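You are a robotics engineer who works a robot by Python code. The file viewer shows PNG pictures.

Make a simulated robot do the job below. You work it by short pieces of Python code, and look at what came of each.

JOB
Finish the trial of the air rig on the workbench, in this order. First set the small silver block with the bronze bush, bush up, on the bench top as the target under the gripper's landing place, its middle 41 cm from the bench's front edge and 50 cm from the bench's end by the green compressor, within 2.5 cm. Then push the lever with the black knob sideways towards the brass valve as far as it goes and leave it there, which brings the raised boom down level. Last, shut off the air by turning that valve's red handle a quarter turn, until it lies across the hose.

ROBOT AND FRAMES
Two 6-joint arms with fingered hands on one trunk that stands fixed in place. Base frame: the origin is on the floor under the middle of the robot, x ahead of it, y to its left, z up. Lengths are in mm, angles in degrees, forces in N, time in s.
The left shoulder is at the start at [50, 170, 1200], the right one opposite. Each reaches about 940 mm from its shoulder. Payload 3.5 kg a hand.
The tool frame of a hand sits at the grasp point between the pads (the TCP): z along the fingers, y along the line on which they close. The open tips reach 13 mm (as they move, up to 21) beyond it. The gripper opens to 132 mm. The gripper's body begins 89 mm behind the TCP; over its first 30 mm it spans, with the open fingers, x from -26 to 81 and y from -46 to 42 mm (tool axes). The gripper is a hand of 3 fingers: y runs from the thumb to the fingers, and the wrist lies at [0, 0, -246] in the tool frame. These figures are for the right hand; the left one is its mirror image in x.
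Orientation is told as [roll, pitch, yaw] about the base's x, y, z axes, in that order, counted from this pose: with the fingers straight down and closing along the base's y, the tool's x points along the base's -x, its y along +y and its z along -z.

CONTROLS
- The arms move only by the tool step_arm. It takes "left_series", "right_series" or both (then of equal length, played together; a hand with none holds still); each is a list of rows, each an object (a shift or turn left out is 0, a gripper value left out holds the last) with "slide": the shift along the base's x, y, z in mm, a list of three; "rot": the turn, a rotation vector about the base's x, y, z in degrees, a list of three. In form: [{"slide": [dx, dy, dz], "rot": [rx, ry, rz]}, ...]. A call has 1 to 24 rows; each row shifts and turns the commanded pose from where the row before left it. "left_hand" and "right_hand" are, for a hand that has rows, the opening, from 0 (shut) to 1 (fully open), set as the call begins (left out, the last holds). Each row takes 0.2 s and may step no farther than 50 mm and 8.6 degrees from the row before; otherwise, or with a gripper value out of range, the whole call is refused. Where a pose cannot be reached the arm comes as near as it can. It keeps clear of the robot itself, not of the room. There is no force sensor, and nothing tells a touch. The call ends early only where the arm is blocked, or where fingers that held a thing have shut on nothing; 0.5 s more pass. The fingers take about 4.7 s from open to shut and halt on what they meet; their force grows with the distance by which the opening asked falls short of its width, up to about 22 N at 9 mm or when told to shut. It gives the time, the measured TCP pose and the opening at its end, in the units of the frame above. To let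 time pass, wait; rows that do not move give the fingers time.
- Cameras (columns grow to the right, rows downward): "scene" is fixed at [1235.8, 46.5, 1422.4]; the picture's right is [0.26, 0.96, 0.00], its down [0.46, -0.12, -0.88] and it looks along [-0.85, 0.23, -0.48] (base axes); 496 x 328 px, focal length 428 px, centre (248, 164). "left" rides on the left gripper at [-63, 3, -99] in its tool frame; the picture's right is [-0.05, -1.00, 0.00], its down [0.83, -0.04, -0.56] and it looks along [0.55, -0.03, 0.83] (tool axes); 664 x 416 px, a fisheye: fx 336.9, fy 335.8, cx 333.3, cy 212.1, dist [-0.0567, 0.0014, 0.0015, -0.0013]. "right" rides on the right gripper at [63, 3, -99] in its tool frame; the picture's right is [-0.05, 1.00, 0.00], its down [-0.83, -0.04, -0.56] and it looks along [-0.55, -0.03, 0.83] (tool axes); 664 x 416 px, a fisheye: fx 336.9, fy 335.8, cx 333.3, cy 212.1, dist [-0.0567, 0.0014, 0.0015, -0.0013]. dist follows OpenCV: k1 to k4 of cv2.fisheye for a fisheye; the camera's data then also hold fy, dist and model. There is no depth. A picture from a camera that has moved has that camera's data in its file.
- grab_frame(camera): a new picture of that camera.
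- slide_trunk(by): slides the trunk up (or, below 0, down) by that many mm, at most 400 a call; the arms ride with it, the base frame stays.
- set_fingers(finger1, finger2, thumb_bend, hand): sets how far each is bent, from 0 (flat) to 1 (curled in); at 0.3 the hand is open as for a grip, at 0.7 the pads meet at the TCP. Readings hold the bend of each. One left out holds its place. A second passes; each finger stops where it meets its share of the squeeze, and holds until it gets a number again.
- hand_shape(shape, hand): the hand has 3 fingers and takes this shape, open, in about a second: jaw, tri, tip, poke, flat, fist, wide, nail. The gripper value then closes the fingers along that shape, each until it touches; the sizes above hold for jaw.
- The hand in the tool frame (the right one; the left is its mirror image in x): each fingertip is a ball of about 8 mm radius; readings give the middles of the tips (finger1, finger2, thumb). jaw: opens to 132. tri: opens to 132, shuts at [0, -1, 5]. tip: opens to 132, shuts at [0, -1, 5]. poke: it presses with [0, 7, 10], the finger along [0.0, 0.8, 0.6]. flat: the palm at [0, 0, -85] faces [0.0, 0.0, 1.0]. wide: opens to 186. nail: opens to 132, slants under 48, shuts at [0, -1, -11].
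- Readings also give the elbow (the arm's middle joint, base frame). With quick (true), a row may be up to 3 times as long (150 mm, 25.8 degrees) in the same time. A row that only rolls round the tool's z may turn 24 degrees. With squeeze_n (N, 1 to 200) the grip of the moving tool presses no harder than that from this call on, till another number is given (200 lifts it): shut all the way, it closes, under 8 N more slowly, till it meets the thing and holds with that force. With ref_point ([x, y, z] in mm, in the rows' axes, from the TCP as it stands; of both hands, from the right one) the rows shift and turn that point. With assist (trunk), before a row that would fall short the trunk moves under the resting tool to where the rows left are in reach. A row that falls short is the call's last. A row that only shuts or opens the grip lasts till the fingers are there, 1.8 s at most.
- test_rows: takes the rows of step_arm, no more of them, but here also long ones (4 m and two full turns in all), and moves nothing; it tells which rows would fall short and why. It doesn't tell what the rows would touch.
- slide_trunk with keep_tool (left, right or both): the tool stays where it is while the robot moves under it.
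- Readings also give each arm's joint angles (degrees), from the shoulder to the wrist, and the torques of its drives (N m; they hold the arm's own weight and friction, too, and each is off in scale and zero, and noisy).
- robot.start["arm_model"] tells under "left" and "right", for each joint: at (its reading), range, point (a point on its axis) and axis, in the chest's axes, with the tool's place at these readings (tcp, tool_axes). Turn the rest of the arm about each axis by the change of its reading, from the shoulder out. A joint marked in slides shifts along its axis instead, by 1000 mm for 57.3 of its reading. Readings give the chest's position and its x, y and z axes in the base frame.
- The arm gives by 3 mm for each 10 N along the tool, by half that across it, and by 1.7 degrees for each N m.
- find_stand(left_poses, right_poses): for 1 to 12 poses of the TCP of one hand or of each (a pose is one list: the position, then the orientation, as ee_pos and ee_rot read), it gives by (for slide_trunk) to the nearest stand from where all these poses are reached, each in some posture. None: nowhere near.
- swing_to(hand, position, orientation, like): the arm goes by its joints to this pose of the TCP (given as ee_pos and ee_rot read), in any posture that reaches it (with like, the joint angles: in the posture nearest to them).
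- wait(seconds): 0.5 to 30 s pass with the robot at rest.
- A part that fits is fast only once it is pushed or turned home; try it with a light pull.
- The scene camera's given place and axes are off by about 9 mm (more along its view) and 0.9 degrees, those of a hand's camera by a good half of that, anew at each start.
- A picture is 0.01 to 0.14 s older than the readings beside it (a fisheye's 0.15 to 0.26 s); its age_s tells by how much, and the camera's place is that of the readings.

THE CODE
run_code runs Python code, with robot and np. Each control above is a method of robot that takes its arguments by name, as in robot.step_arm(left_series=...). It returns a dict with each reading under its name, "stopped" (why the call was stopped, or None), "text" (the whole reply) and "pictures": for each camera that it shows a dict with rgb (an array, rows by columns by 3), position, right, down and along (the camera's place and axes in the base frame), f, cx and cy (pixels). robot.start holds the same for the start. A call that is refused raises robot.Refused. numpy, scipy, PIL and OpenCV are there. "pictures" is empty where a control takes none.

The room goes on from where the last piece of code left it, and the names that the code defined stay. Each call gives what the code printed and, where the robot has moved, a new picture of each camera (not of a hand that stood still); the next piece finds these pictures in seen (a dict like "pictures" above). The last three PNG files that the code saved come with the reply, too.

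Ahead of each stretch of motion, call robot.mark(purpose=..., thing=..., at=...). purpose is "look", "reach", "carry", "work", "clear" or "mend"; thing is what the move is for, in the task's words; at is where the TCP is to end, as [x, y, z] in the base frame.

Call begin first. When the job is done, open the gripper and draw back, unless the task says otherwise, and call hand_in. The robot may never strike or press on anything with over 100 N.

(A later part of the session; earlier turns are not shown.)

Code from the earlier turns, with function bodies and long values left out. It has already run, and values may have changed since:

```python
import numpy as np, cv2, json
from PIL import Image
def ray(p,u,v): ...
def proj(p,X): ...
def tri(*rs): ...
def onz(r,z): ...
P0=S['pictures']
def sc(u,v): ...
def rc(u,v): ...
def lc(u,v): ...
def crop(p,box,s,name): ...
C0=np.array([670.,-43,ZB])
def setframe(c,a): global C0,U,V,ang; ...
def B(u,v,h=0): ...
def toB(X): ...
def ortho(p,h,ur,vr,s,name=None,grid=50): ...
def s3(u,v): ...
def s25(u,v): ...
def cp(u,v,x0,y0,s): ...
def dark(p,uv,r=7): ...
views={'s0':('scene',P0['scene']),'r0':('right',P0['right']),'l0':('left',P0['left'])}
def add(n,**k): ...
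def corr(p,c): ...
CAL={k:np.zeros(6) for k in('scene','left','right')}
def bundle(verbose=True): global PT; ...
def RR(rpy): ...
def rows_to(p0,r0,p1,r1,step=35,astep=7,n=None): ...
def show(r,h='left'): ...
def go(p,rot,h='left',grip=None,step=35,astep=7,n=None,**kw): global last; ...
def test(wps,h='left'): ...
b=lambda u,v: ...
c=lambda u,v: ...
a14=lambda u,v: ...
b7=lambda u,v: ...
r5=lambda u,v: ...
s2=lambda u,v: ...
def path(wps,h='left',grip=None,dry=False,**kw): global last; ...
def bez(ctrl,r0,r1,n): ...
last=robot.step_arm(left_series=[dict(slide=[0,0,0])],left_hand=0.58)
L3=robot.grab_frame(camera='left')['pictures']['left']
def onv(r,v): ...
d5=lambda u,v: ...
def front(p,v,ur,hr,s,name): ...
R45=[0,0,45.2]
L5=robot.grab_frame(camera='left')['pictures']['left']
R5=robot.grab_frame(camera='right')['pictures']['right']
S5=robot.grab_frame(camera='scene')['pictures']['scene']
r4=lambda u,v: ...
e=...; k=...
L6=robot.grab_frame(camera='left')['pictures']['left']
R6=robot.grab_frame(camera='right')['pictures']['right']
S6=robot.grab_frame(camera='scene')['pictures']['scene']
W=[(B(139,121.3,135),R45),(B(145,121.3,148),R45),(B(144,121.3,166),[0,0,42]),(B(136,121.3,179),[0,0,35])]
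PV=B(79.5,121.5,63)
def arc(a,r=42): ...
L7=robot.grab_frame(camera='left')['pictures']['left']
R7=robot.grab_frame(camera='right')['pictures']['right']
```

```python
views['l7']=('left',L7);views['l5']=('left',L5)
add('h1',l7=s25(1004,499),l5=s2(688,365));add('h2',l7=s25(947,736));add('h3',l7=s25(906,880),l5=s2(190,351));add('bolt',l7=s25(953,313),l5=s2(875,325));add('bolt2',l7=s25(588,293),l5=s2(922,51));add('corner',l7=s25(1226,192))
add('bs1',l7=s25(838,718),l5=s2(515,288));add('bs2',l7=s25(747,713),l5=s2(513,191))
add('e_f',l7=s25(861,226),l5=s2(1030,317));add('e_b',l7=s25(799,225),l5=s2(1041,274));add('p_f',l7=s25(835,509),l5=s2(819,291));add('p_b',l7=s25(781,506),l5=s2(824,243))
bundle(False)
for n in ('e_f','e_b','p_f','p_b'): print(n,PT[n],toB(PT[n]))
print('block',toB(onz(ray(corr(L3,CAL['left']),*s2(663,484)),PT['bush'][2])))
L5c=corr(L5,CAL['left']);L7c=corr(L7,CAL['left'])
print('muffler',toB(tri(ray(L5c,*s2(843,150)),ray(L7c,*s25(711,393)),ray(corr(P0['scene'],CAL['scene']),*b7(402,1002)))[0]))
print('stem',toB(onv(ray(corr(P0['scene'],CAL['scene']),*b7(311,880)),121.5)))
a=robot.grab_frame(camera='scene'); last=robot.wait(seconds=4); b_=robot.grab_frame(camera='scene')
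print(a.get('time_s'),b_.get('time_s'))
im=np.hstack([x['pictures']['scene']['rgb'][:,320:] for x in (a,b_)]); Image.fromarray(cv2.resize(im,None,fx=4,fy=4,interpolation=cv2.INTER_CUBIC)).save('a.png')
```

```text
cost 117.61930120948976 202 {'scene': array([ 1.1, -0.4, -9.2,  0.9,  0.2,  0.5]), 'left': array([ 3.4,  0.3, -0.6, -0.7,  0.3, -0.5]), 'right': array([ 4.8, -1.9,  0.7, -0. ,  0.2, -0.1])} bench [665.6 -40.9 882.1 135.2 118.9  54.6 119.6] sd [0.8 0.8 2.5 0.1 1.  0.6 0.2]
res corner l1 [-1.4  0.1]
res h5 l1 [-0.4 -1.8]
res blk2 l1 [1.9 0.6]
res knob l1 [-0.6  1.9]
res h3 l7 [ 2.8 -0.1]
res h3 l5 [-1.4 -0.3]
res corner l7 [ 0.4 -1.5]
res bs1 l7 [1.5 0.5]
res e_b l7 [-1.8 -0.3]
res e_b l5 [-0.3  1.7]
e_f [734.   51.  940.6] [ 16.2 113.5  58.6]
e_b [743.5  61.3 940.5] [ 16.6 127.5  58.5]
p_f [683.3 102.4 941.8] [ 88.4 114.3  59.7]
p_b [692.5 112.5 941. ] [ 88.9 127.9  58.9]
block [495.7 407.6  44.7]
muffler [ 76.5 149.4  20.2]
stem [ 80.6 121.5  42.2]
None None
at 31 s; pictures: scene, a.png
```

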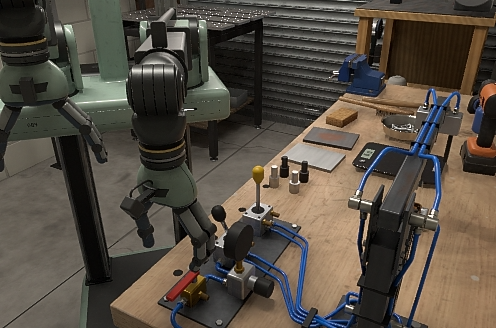

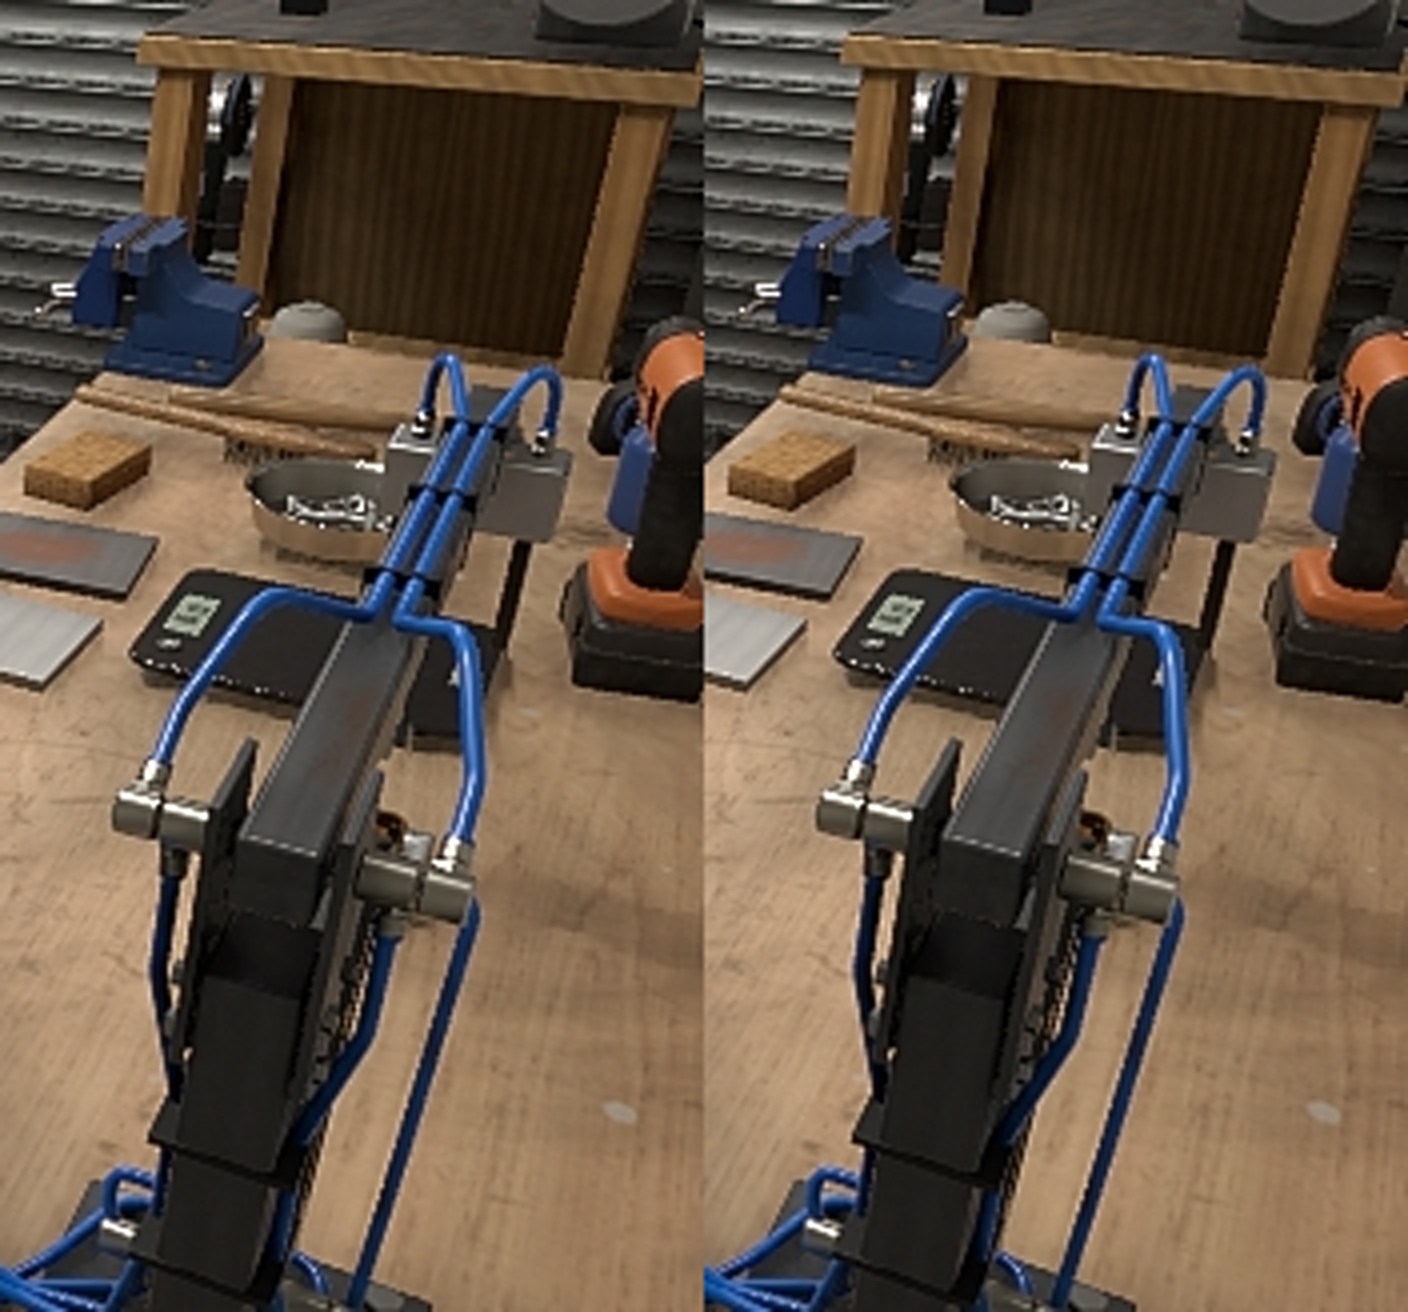

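```python
Sc=corr(b_['pictures']['scene'],CAL['scene'])
def onu(r,u):
    o,d=r; return o+d*(u-(o-C0)@U)/(d@U)
print('boom near',toB(onv(ray(Sc,*cp(280,848,320,0,4)),408)),'far',toB(onv(ray(Sc,*cp(498,388,320,0,4)),408)),toB(onu(ray(Sc,*cp(498,388,320,0,4)),520)),'post',toB(onz(ray(L7c,*s25(120,362)),C0[2]+6)))
PV=B(78.5,120.9,0);PV[2]=942.5
robot.mark(purpose='reach',thing="brass valve's red handle",at=arc(0)[0].tolist())
go(*arc(0),grip=0.27,n=6)
L8=robot.grab_frame(camera='left')['pictures']['left'];R8=robot.grab_frame(camera='right')['pictures']['right'];S8=robot.grab_frame(camera='scene')['pictures']['scene']
crop(L8,(0,0,664,416),2.5,'a.png'); crop(R8,(430,100,560,260),6,'b.png'); crop(S8,(120,220,260,328),8,'c.png');print(toB(last['left_ee_pos']))
```

```text
boom near [ 94.8 408.  263.3] far [581.7 408.  258.5] [520.  412.  277.5] post [ 66.6 408.5   6. ]
stopped None t 32.6 
 ee_pos: [725.8, 68.9, 941.9] 
 ee_rot: [0.0, 0.1, -44.6] 
 grip_width: 35.2 
 bend: [0.59, 0.59, 0.59] 
 fingertips: [[-12.0, 25.9, 5.4], [11.3, 26.6, 5.9], [0.1, -27.5, 4.6]] 
 joint angles: [-8.5, 89.0, 0.0, 15.1, -0.1, -89.1, 54.0] 
 joint torques: [0.08, 16.17, -0.33, -0.62, -0.06, 0.07, 0.09] [-0.1, -0.8, 1198.7]
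[ 34.6 120.4  59.8]
at 33 s; pictures: scene, left, a.png, b.png, c.png
```

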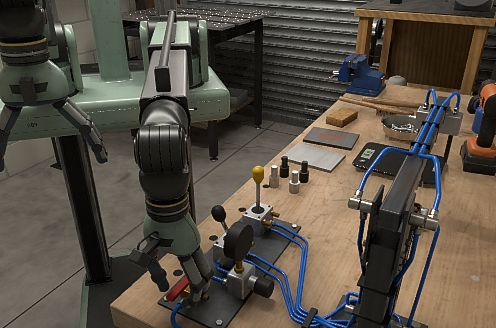

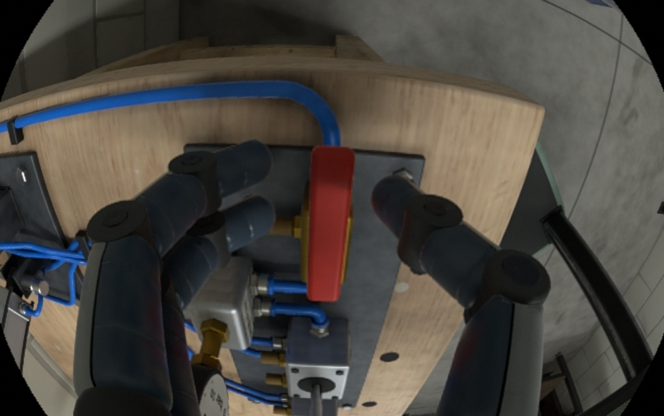

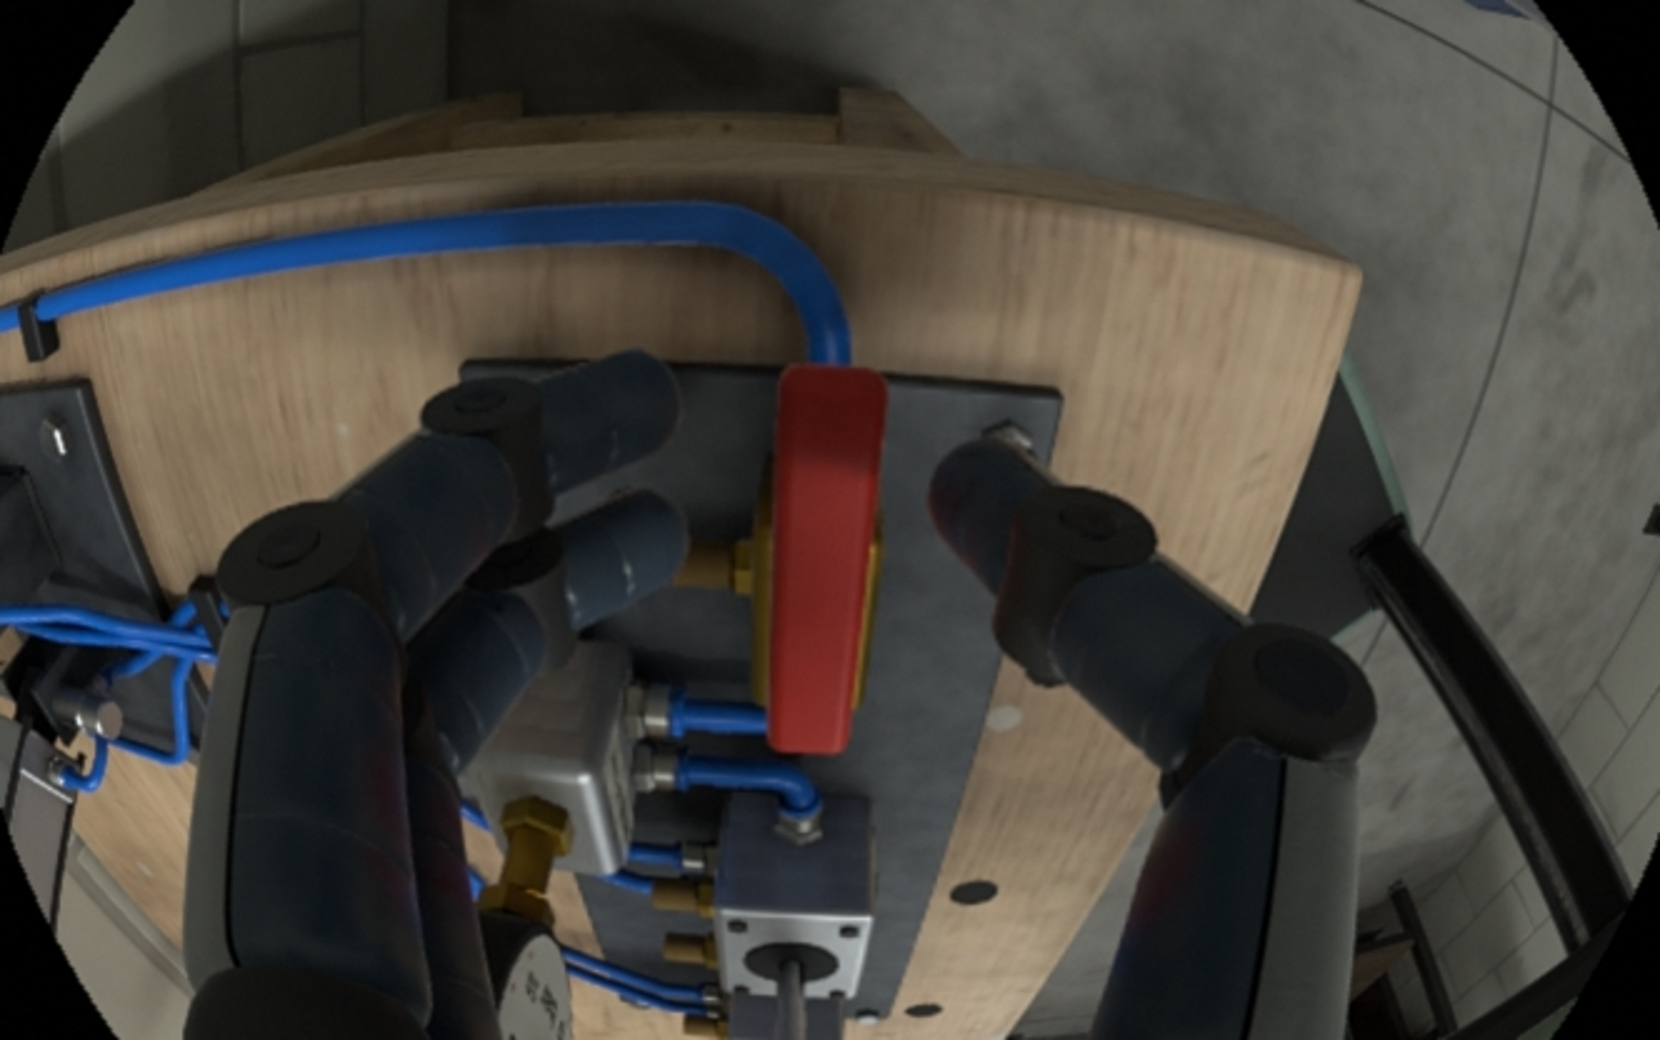

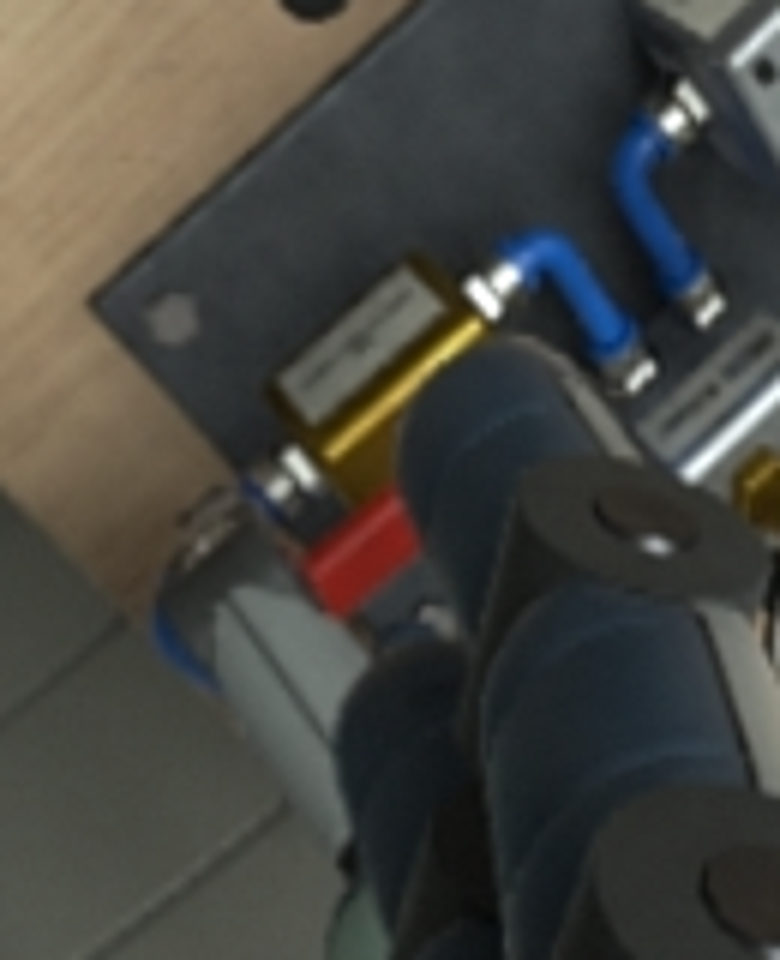

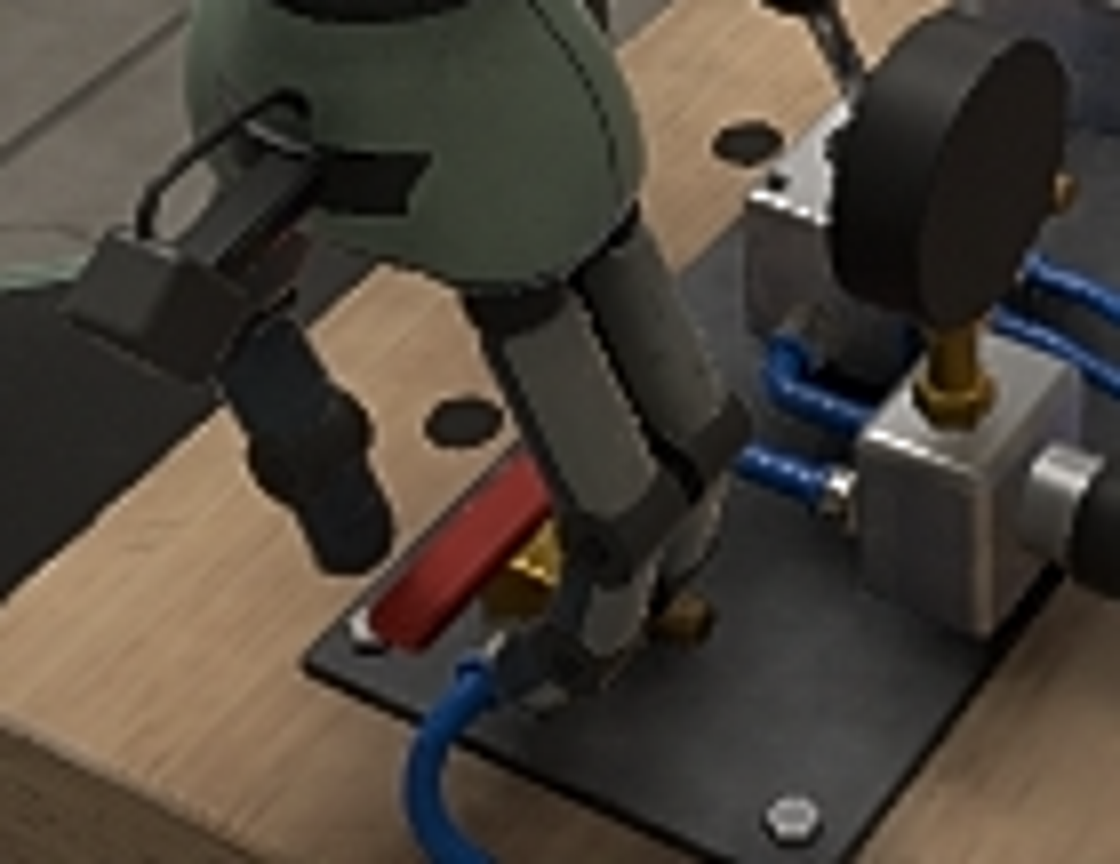

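```python
last=robot.step_arm(left_series=[dict(slide=[0,0,0])],left_hand=0.0,squeeze_n=15); show(last)
robot.mark(purpose='work',thing="brass valve's red handle",at=arc(90,44)[0].tolist())
if last['left_grip_width']>8:
    path([arc(a,44) for a in (3,8,13)])
    L9=robot.grab_frame(camera='left')['pictures']['left'];crop(L9,(0,0,664,416),2,'a.png')
```

```text
stopped None t 34.6 
 ee_pos: [726.0, 68.9, 941.5] 
 ee_rot: [0.0, 0.1, -44.6] 
 grip_width: 10.9 
 bend: [0.69, 0.69, 0.65] 
 fingertips: [[-12.1, 10.5, 4.8], [11.8, 10.7, 5.1], [0.0, -16.4, 4.0]] 
 joint angles: [-8.5, 89.0, 0.0, 15.1, -0.1, -89.0, 54.0] 
 joint torques: [0.02, 17.32, -0.26, -0.47, -0.04, 0.03, 0.1] [0.0, -0.8, 1198.7]
stopped None t 35.7 
 ee_pos: [717.8, 63.0, 940.7] 
 ee_rot: [-0.1, -0.4, -58.0] 
 grip_width: 10.4 
 bend: [0.68, 0.69, 0.65] 
 fingertips: [[-12.1, 10.8, 5.3], [11.9, 10.0, 4.6], [0.0, -16.4, 4.0]] 
 joint angles: [-8.9, 89.0, 0.0, 14.7, 0.3, -88.8, 41.0] 
 joint torques: [0.91, 15.95, -0.37, -3.52, -0.38, -0.79, 0.01] [0.3, -1.0, 1198.8]
at 36 s; pictures: scene, left, a.png
```

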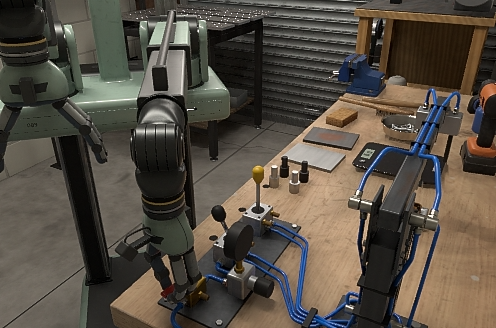

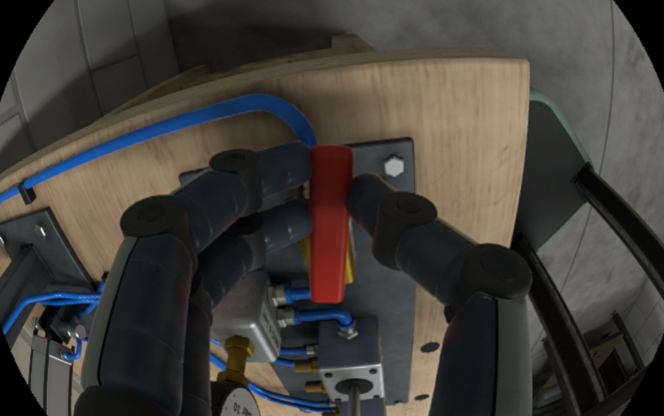

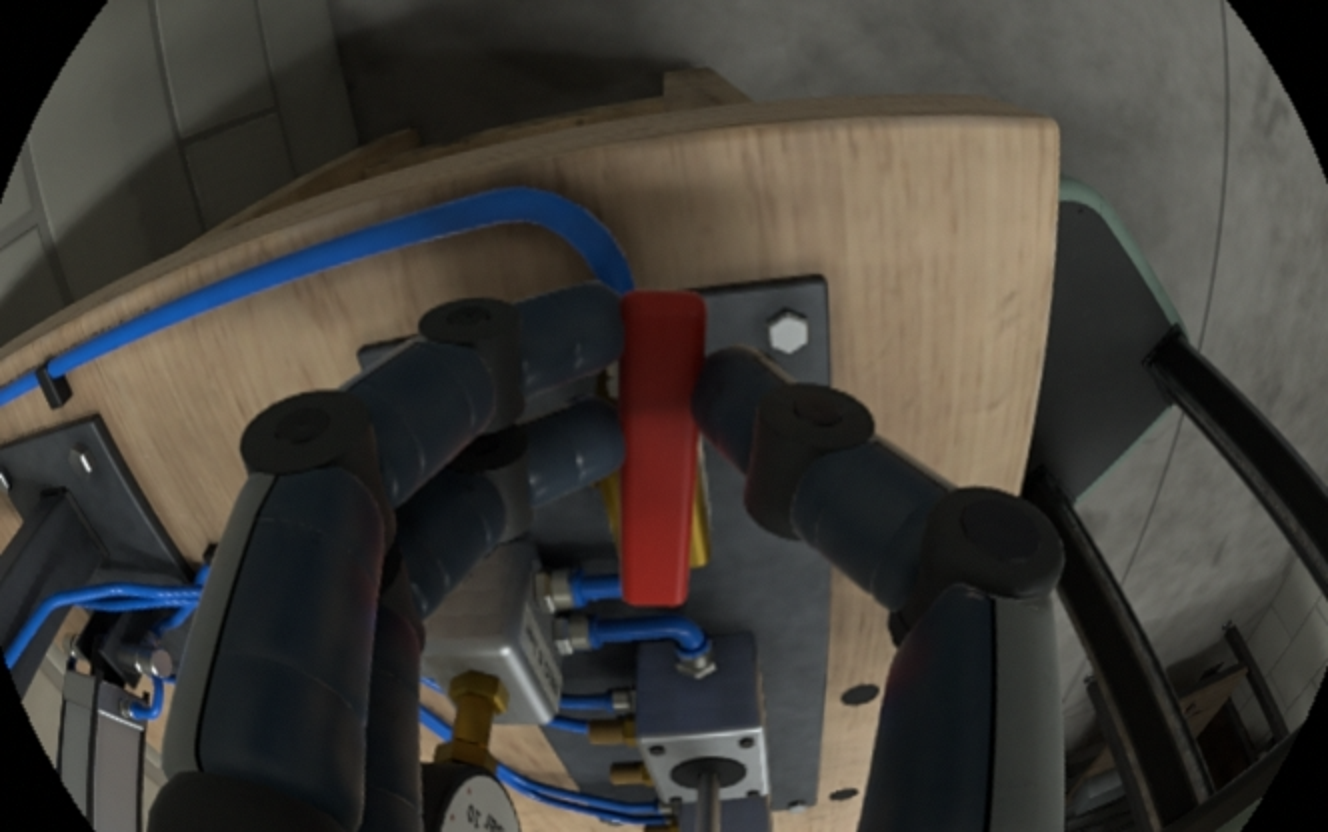

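```python
yaw=np.radians(last['left_ee_rot'][2]); tx=-np.array([np.cos(yaw),np.sin(yaw),0]); ty=np.array([-np.sin(yaw),np.cos(yaw),0])
ref=43*tx-2.8*ty; print(toB(np.array(last['left_ee_pos'])+ref))
tot=-135.8-last['left_ee_rot'][2]; w=np.ones(13); w[0]=.6;w[-2]=.7;w[-1]=.4; w/=w.sum()
last=robot.step_arm(left_series=[dict(rot=[0,0,tot*k]) for k in w],ref_point=ref.tolist()); show(last); print(toB(last['left_ee_pos']))
L10=robot.grab_frame(camera='left')['pictures']['left'];R10=robot.grab_frame(camera='right')['pictures']['right'];S10=robot.grab_frame(camera='scene')['pictures']['scene']
crop(L10,(0,0,664,416),2,'a.png'); crop(R10,(0,0,664,416),2,'b.png'); crop(S10,(0,0,496,328),3,'c.png')
```

```text
[ 78.6 117.7  58.6]
stopped None t 38.7 
 ee_pos: [663.1, 64.6, 941.5] 
 ee_rot: [0.1, -0.6, -135.7] 
 grip_width: 10.4 
 bend: [0.68, 0.69, 0.65] 
 fingertips: [[-12.1, 10.8, 5.3], [11.9, 10.0, 4.6], [0.0, -16.4, 4.0]] 
 joint angles: [-9.5, 88.9, 0.0, 11.7, 0.6, -89.2, -36.1] 
 joint torques: [4.18, 18.11, -0.21, 2.84, -1.43, 0.65, -0.03] [-0.3, 0.1, 1199.6]
[76.1 73.2 59.4]
at 39 s; pictures: scene, left, a.png, b.png, c.png
```

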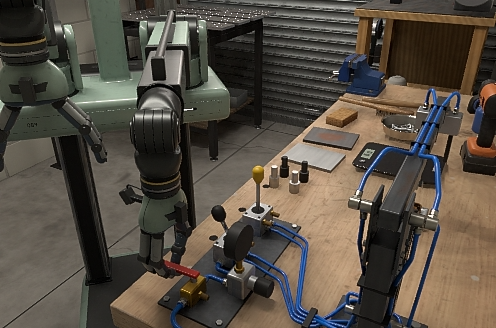

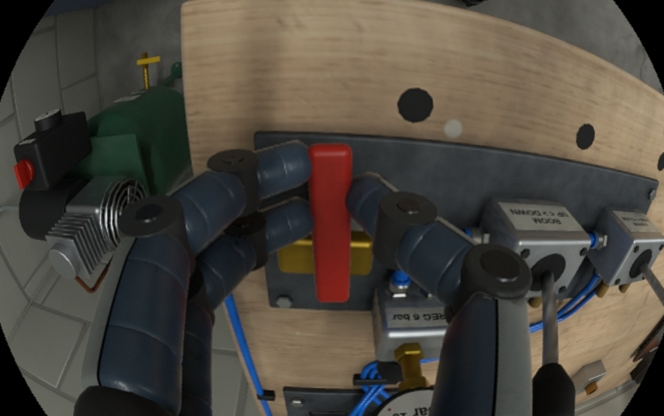

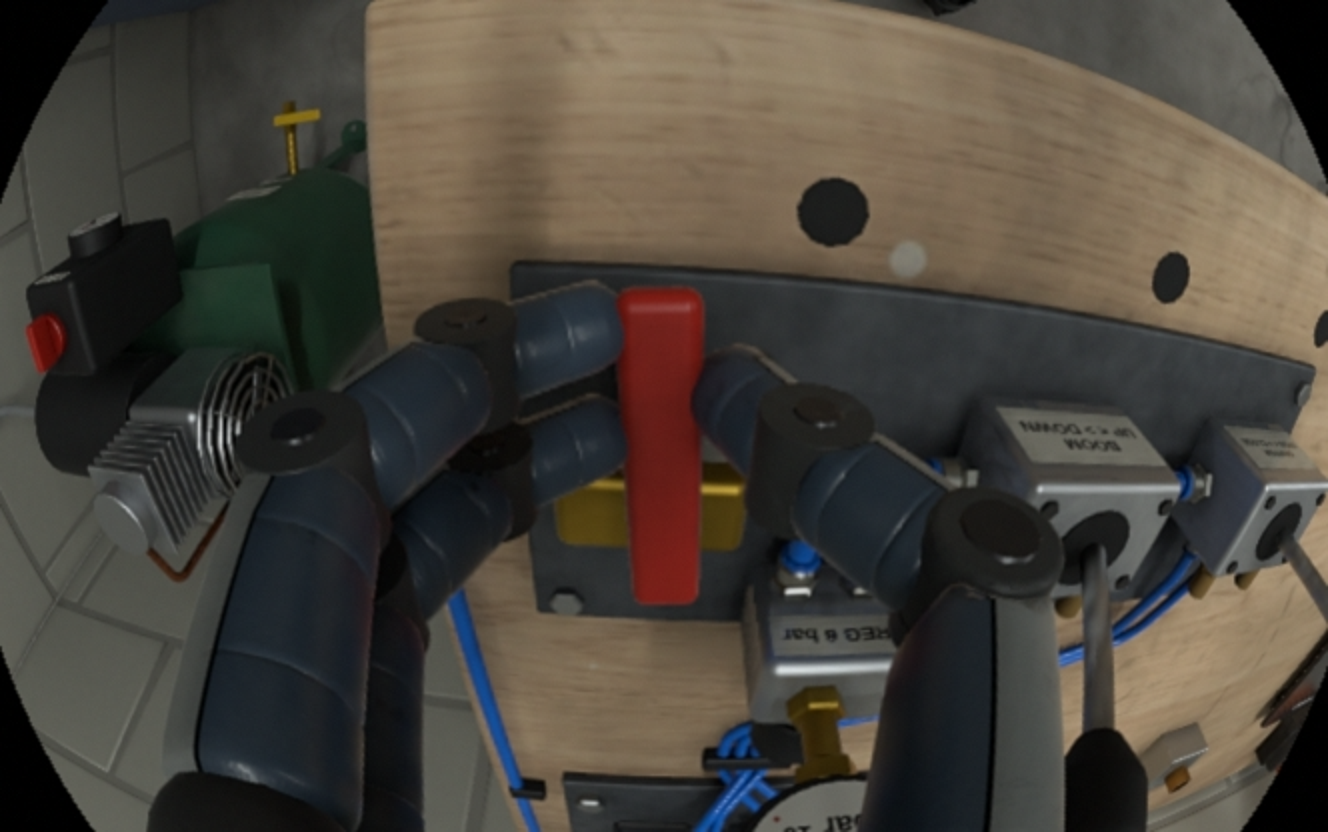

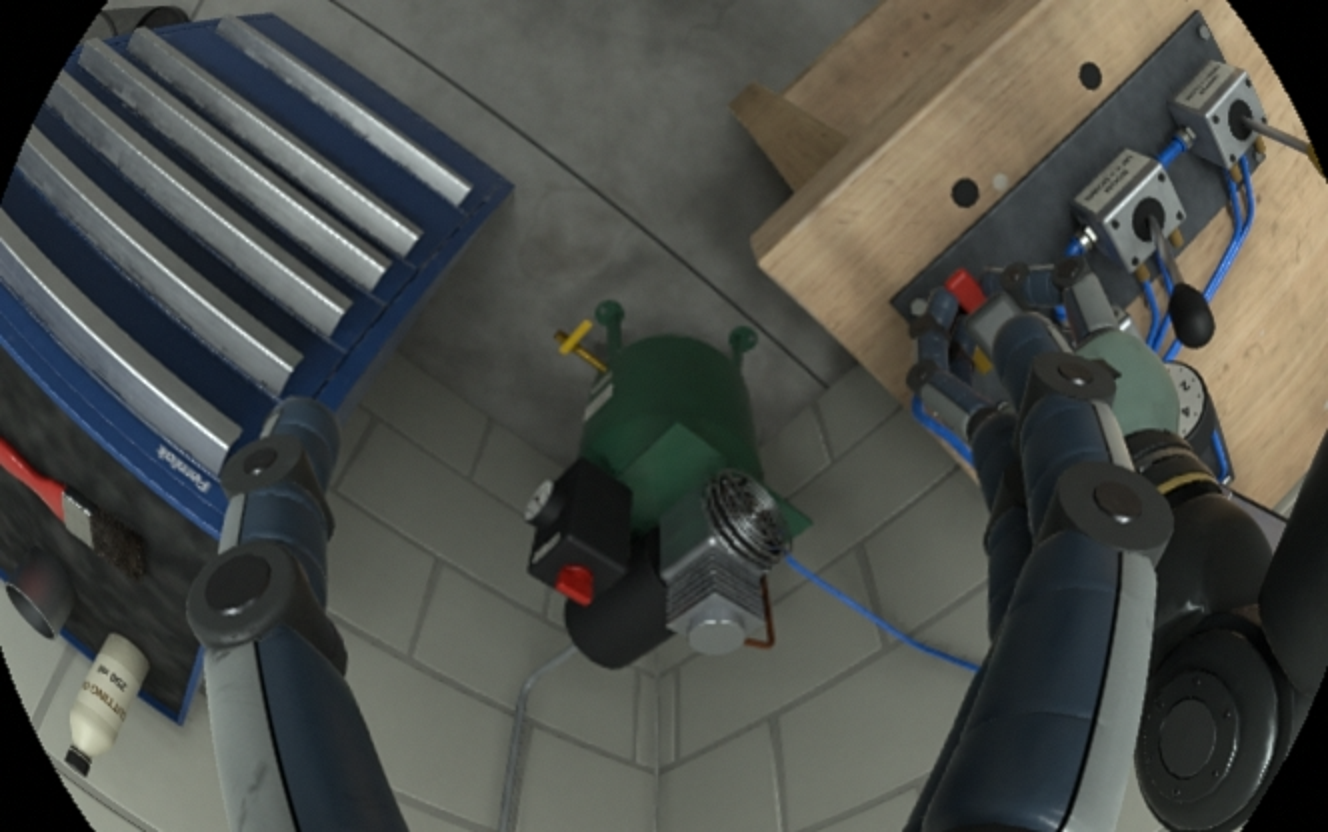

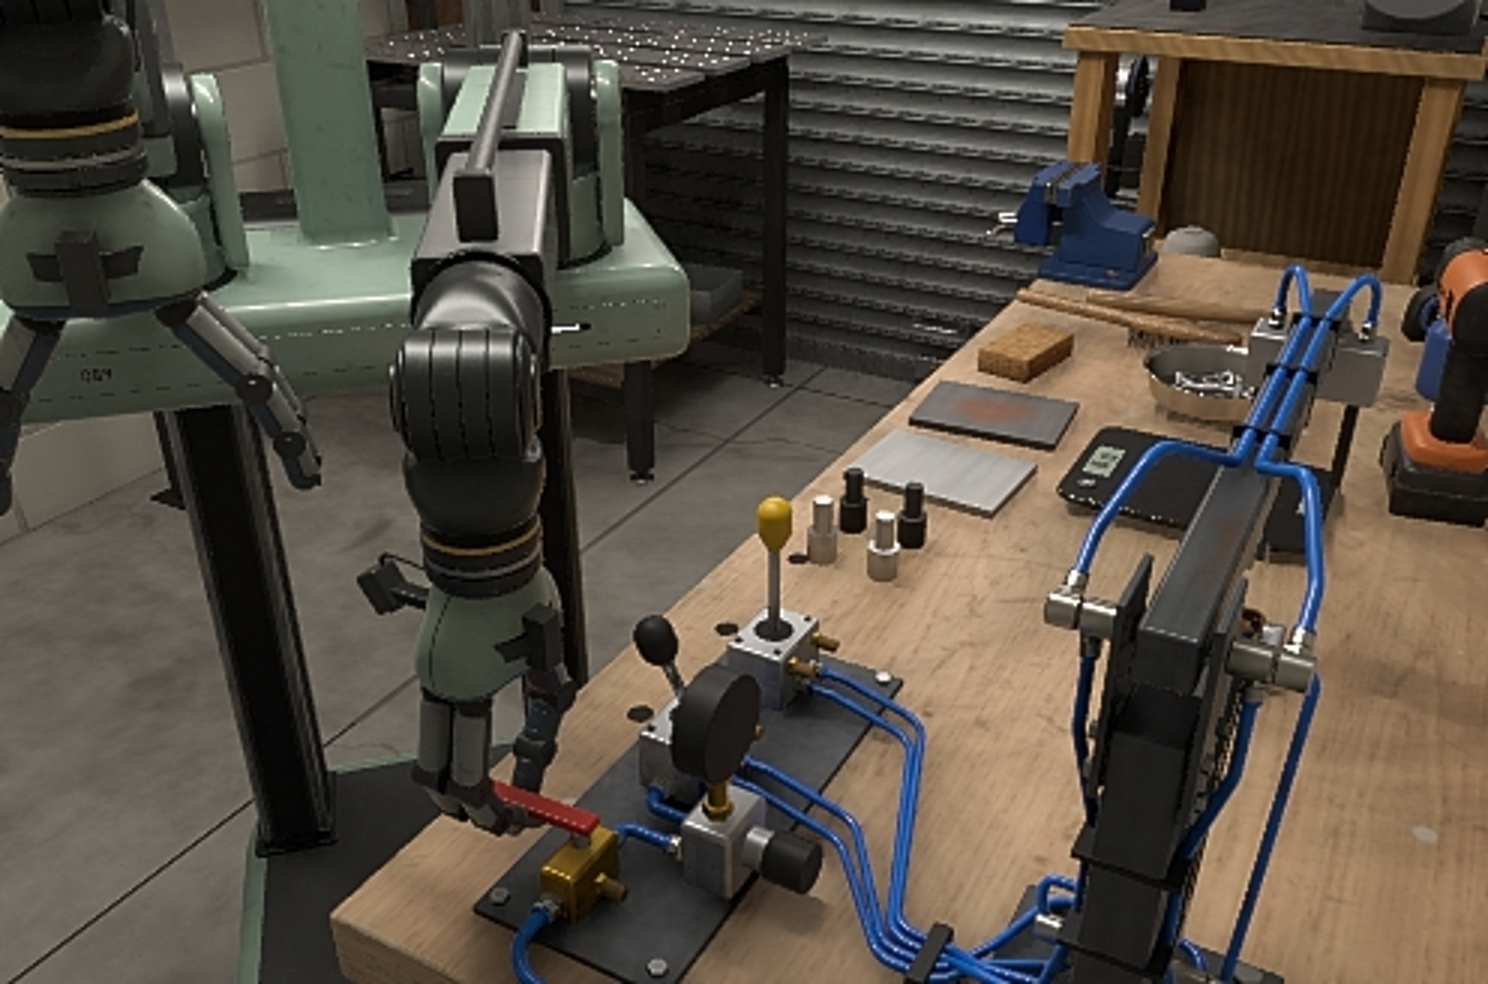

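```python
def hang(L):
    Lc=corr(L,CAL['left']); im=L['rgb'].astype(int)
    m=((im[...,0]>1.9*im[...,1])&(im[...,0]>1.9*im[...,2])&(im[...,0]>50)).astype(np.uint8)
    n,l,st,_=cv2.connectedComponentsWithStats(m); k=1+np.argmax(st[1:,4]); ys,xs=np.nonzero(l==k)
    rows=np.unique(ys); rows=rows[int(.15*len(rows)):int(.93*len(rows))]
    P=np.array([toB(onz(ray(Lc,xs[ys==y].mean(),y),941)) for y in rows]); f=np.polyfit(P[:,1],P[:,0],1)
    return 90-np.degrees(np.arctan(f[0])),P[0],P[-1]
print(hang(L10))
Lc=corr(L10,CAL['left']); a=toB(onz(ray(Lc,*s2(520,267)),886)); b2=toB(onz(ray(Lc,*s2(1000,301)),886)); print(a,b2,np.degrees(np.arctan2(b2[1]-a[1],b2[0]-a[0])))
a=toB(onz(ray(Lc,*s2(510,268)),886)); b2=toB(onz(ray(Lc,*s2(538,612)),886)); print(a,b2,np.degrees(np.arctan2(b2[1]-a[1],b2[0]-a[0])))
ortho(Lc,59,(20,140),(30,170),7,'a.png',grid=20);
```

```text
(np.float64(86.26067511569182), array([78.7, 59.8, 58.9]), array([ 81.7, 118.4,  58.9]))
[43.1 69.1  3.9] [170.8  69.3   3.9] 0.09089413785319123
[40.6 69.4  3.9] [ 39.2 198.2   3.9] 90.61259495270387
at 39 s; pictures: a.png
```

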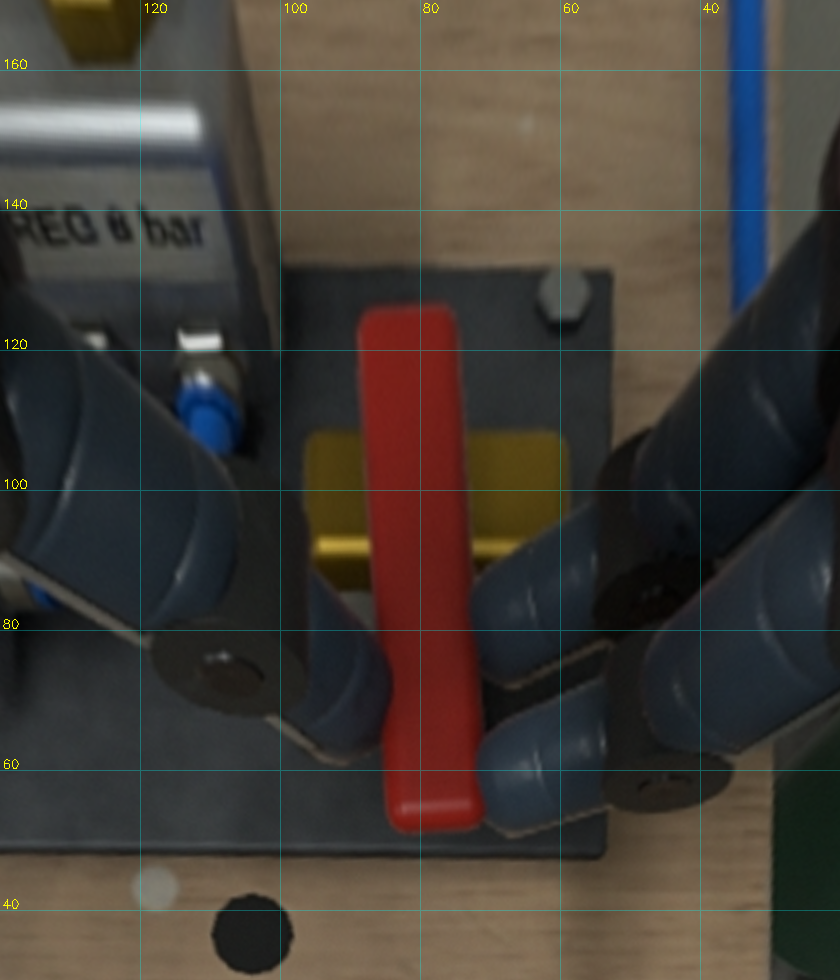

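```python
last=robot.step_arm(left_series=[dict(slide=(U*2.2).tolist(),rot=[0,0,-0.6])]*2); show(last); print(toB(last['left_ee_pos']))
L11=robot.grab_frame(camera='left')['pictures']['left']; print(hang(L11)); ortho(corr(L11,CAL['left']),59,(20,140),(30,170),7,'a.png',grid=20);
```

```text
stopped None t 40.2 
 ee_pos: [660.5, 66.2, 941.5] 
 ee_rot: [-0.1, -0.6, -137.0] 
 grip_width: 10.2 
 bend: [0.68, 0.69, 0.65] 
 fingertips: [[-12.1, 10.8, 5.3], [11.9, 10.0, 4.6], [0.0, -16.4, 4.0]] 
 joint angles: [-9.4, 88.9, 0.0, 11.5, 0.4, -89.4, -37.6] 
 joint torques: [4.48, 17.31, -0.31, 0.07, -1.58, 0.1, 0.04] [0.0, 0.1, 1199.6]
[79.  72.5 59.4]
(np.float64(90.35744632375096), array([82.4, 61.3, 58.9]), array([ 81.2, 120.4,  58.9]))
at 40 s; pictures: scene, a.png
```

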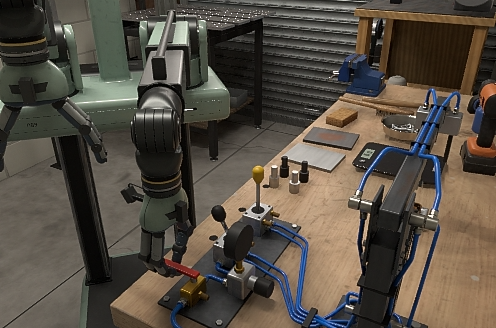

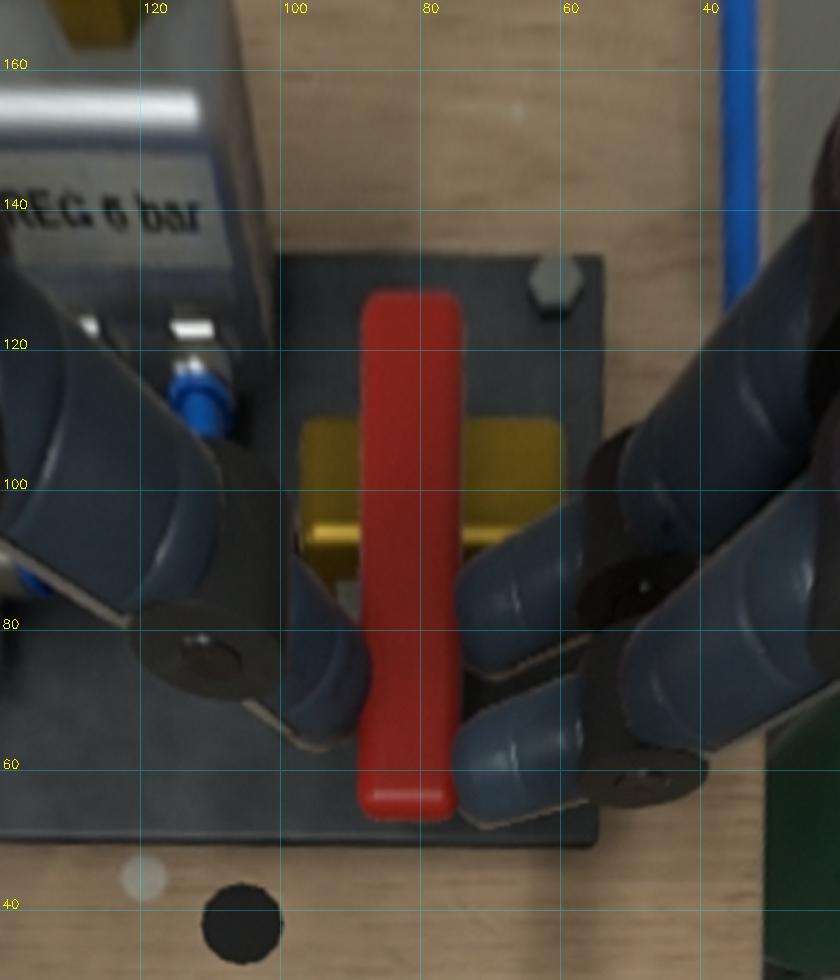

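```python
robot.mark(purpose='clear',thing="brass valve's red handle",at=[500,115,1050])
last=robot.step_arm(left_series=[dict(slide=[0,0,0])],left_hand=0.33,squeeze_n=200); show(last)
r=last['left_ee_rot']
W=[(np.array(q,float),r) for q in ([659,65,950],[650,64,963],[630,70,970],[603,81,978],[573,92,993],[543,102,1014],[516,110,1036],[500,115,1050])]
path(W,grip=1.0)
L12=robot.grab_frame(camera='left')['pictures']['left'];R12=robot.grab_frame(camera='right')['pictures']['right'];S12=robot.grab_frame(camera='scene')['pictures']['scene']
crop(L12,(0,0,664,416),2.5,'a.png'); crop(R12,(430,0,664,260),4,'b.png'); crop(S12,(0,0,496,328),3,'c.png')
```

```text
stopped None t 41.3 
 ee_pos: [661.3, 70.5, 941.4] 
 ee_rot: [-0.2, -0.5, -137.0] 
 grip_width: 43.7 
 bend: [0.56, 0.56, 0.57] 
 fingertips: [[-11.6, 30.7, 6.4], [12.5, 29.8, 6.2], [0.6, -30.3, 3.2]] 
 joint angles: [-9.2, 89.0, 0.0, 11.5, 0.2, -89.5, -37.7] 
 joint torques: [-0.23, 15.16, -0.31, -0.42, -0.02, -0.03, 0.13] [0.5, -0.3, 1198.8]
stopped None t 43.5 
 ee_pos: [500.5, 115.4, 1052.2] 
 ee_rot: [-0.1, -0.4, -136.9] 
 grip_width: 131.8 
 bend: [0.29, 0.29, 0.3] 
 fingertips: [[-12.2, 74.9, 4.5], [11.3, 74.3, 5.9], [-0.1, -74.7, 4.4]] 
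 joint angles: [-6.8, 102.3, 0.0, 2.7, 0.2, -102.7, -40.1] 
 joint torques: [-0.3, 10.49, -0.18, 4.58, -0.1, -0.14, 0.13] [0.3, -0.3, 1198.8]
at 44 s; pictures: scene, left, a.png, b.png, c.png
```

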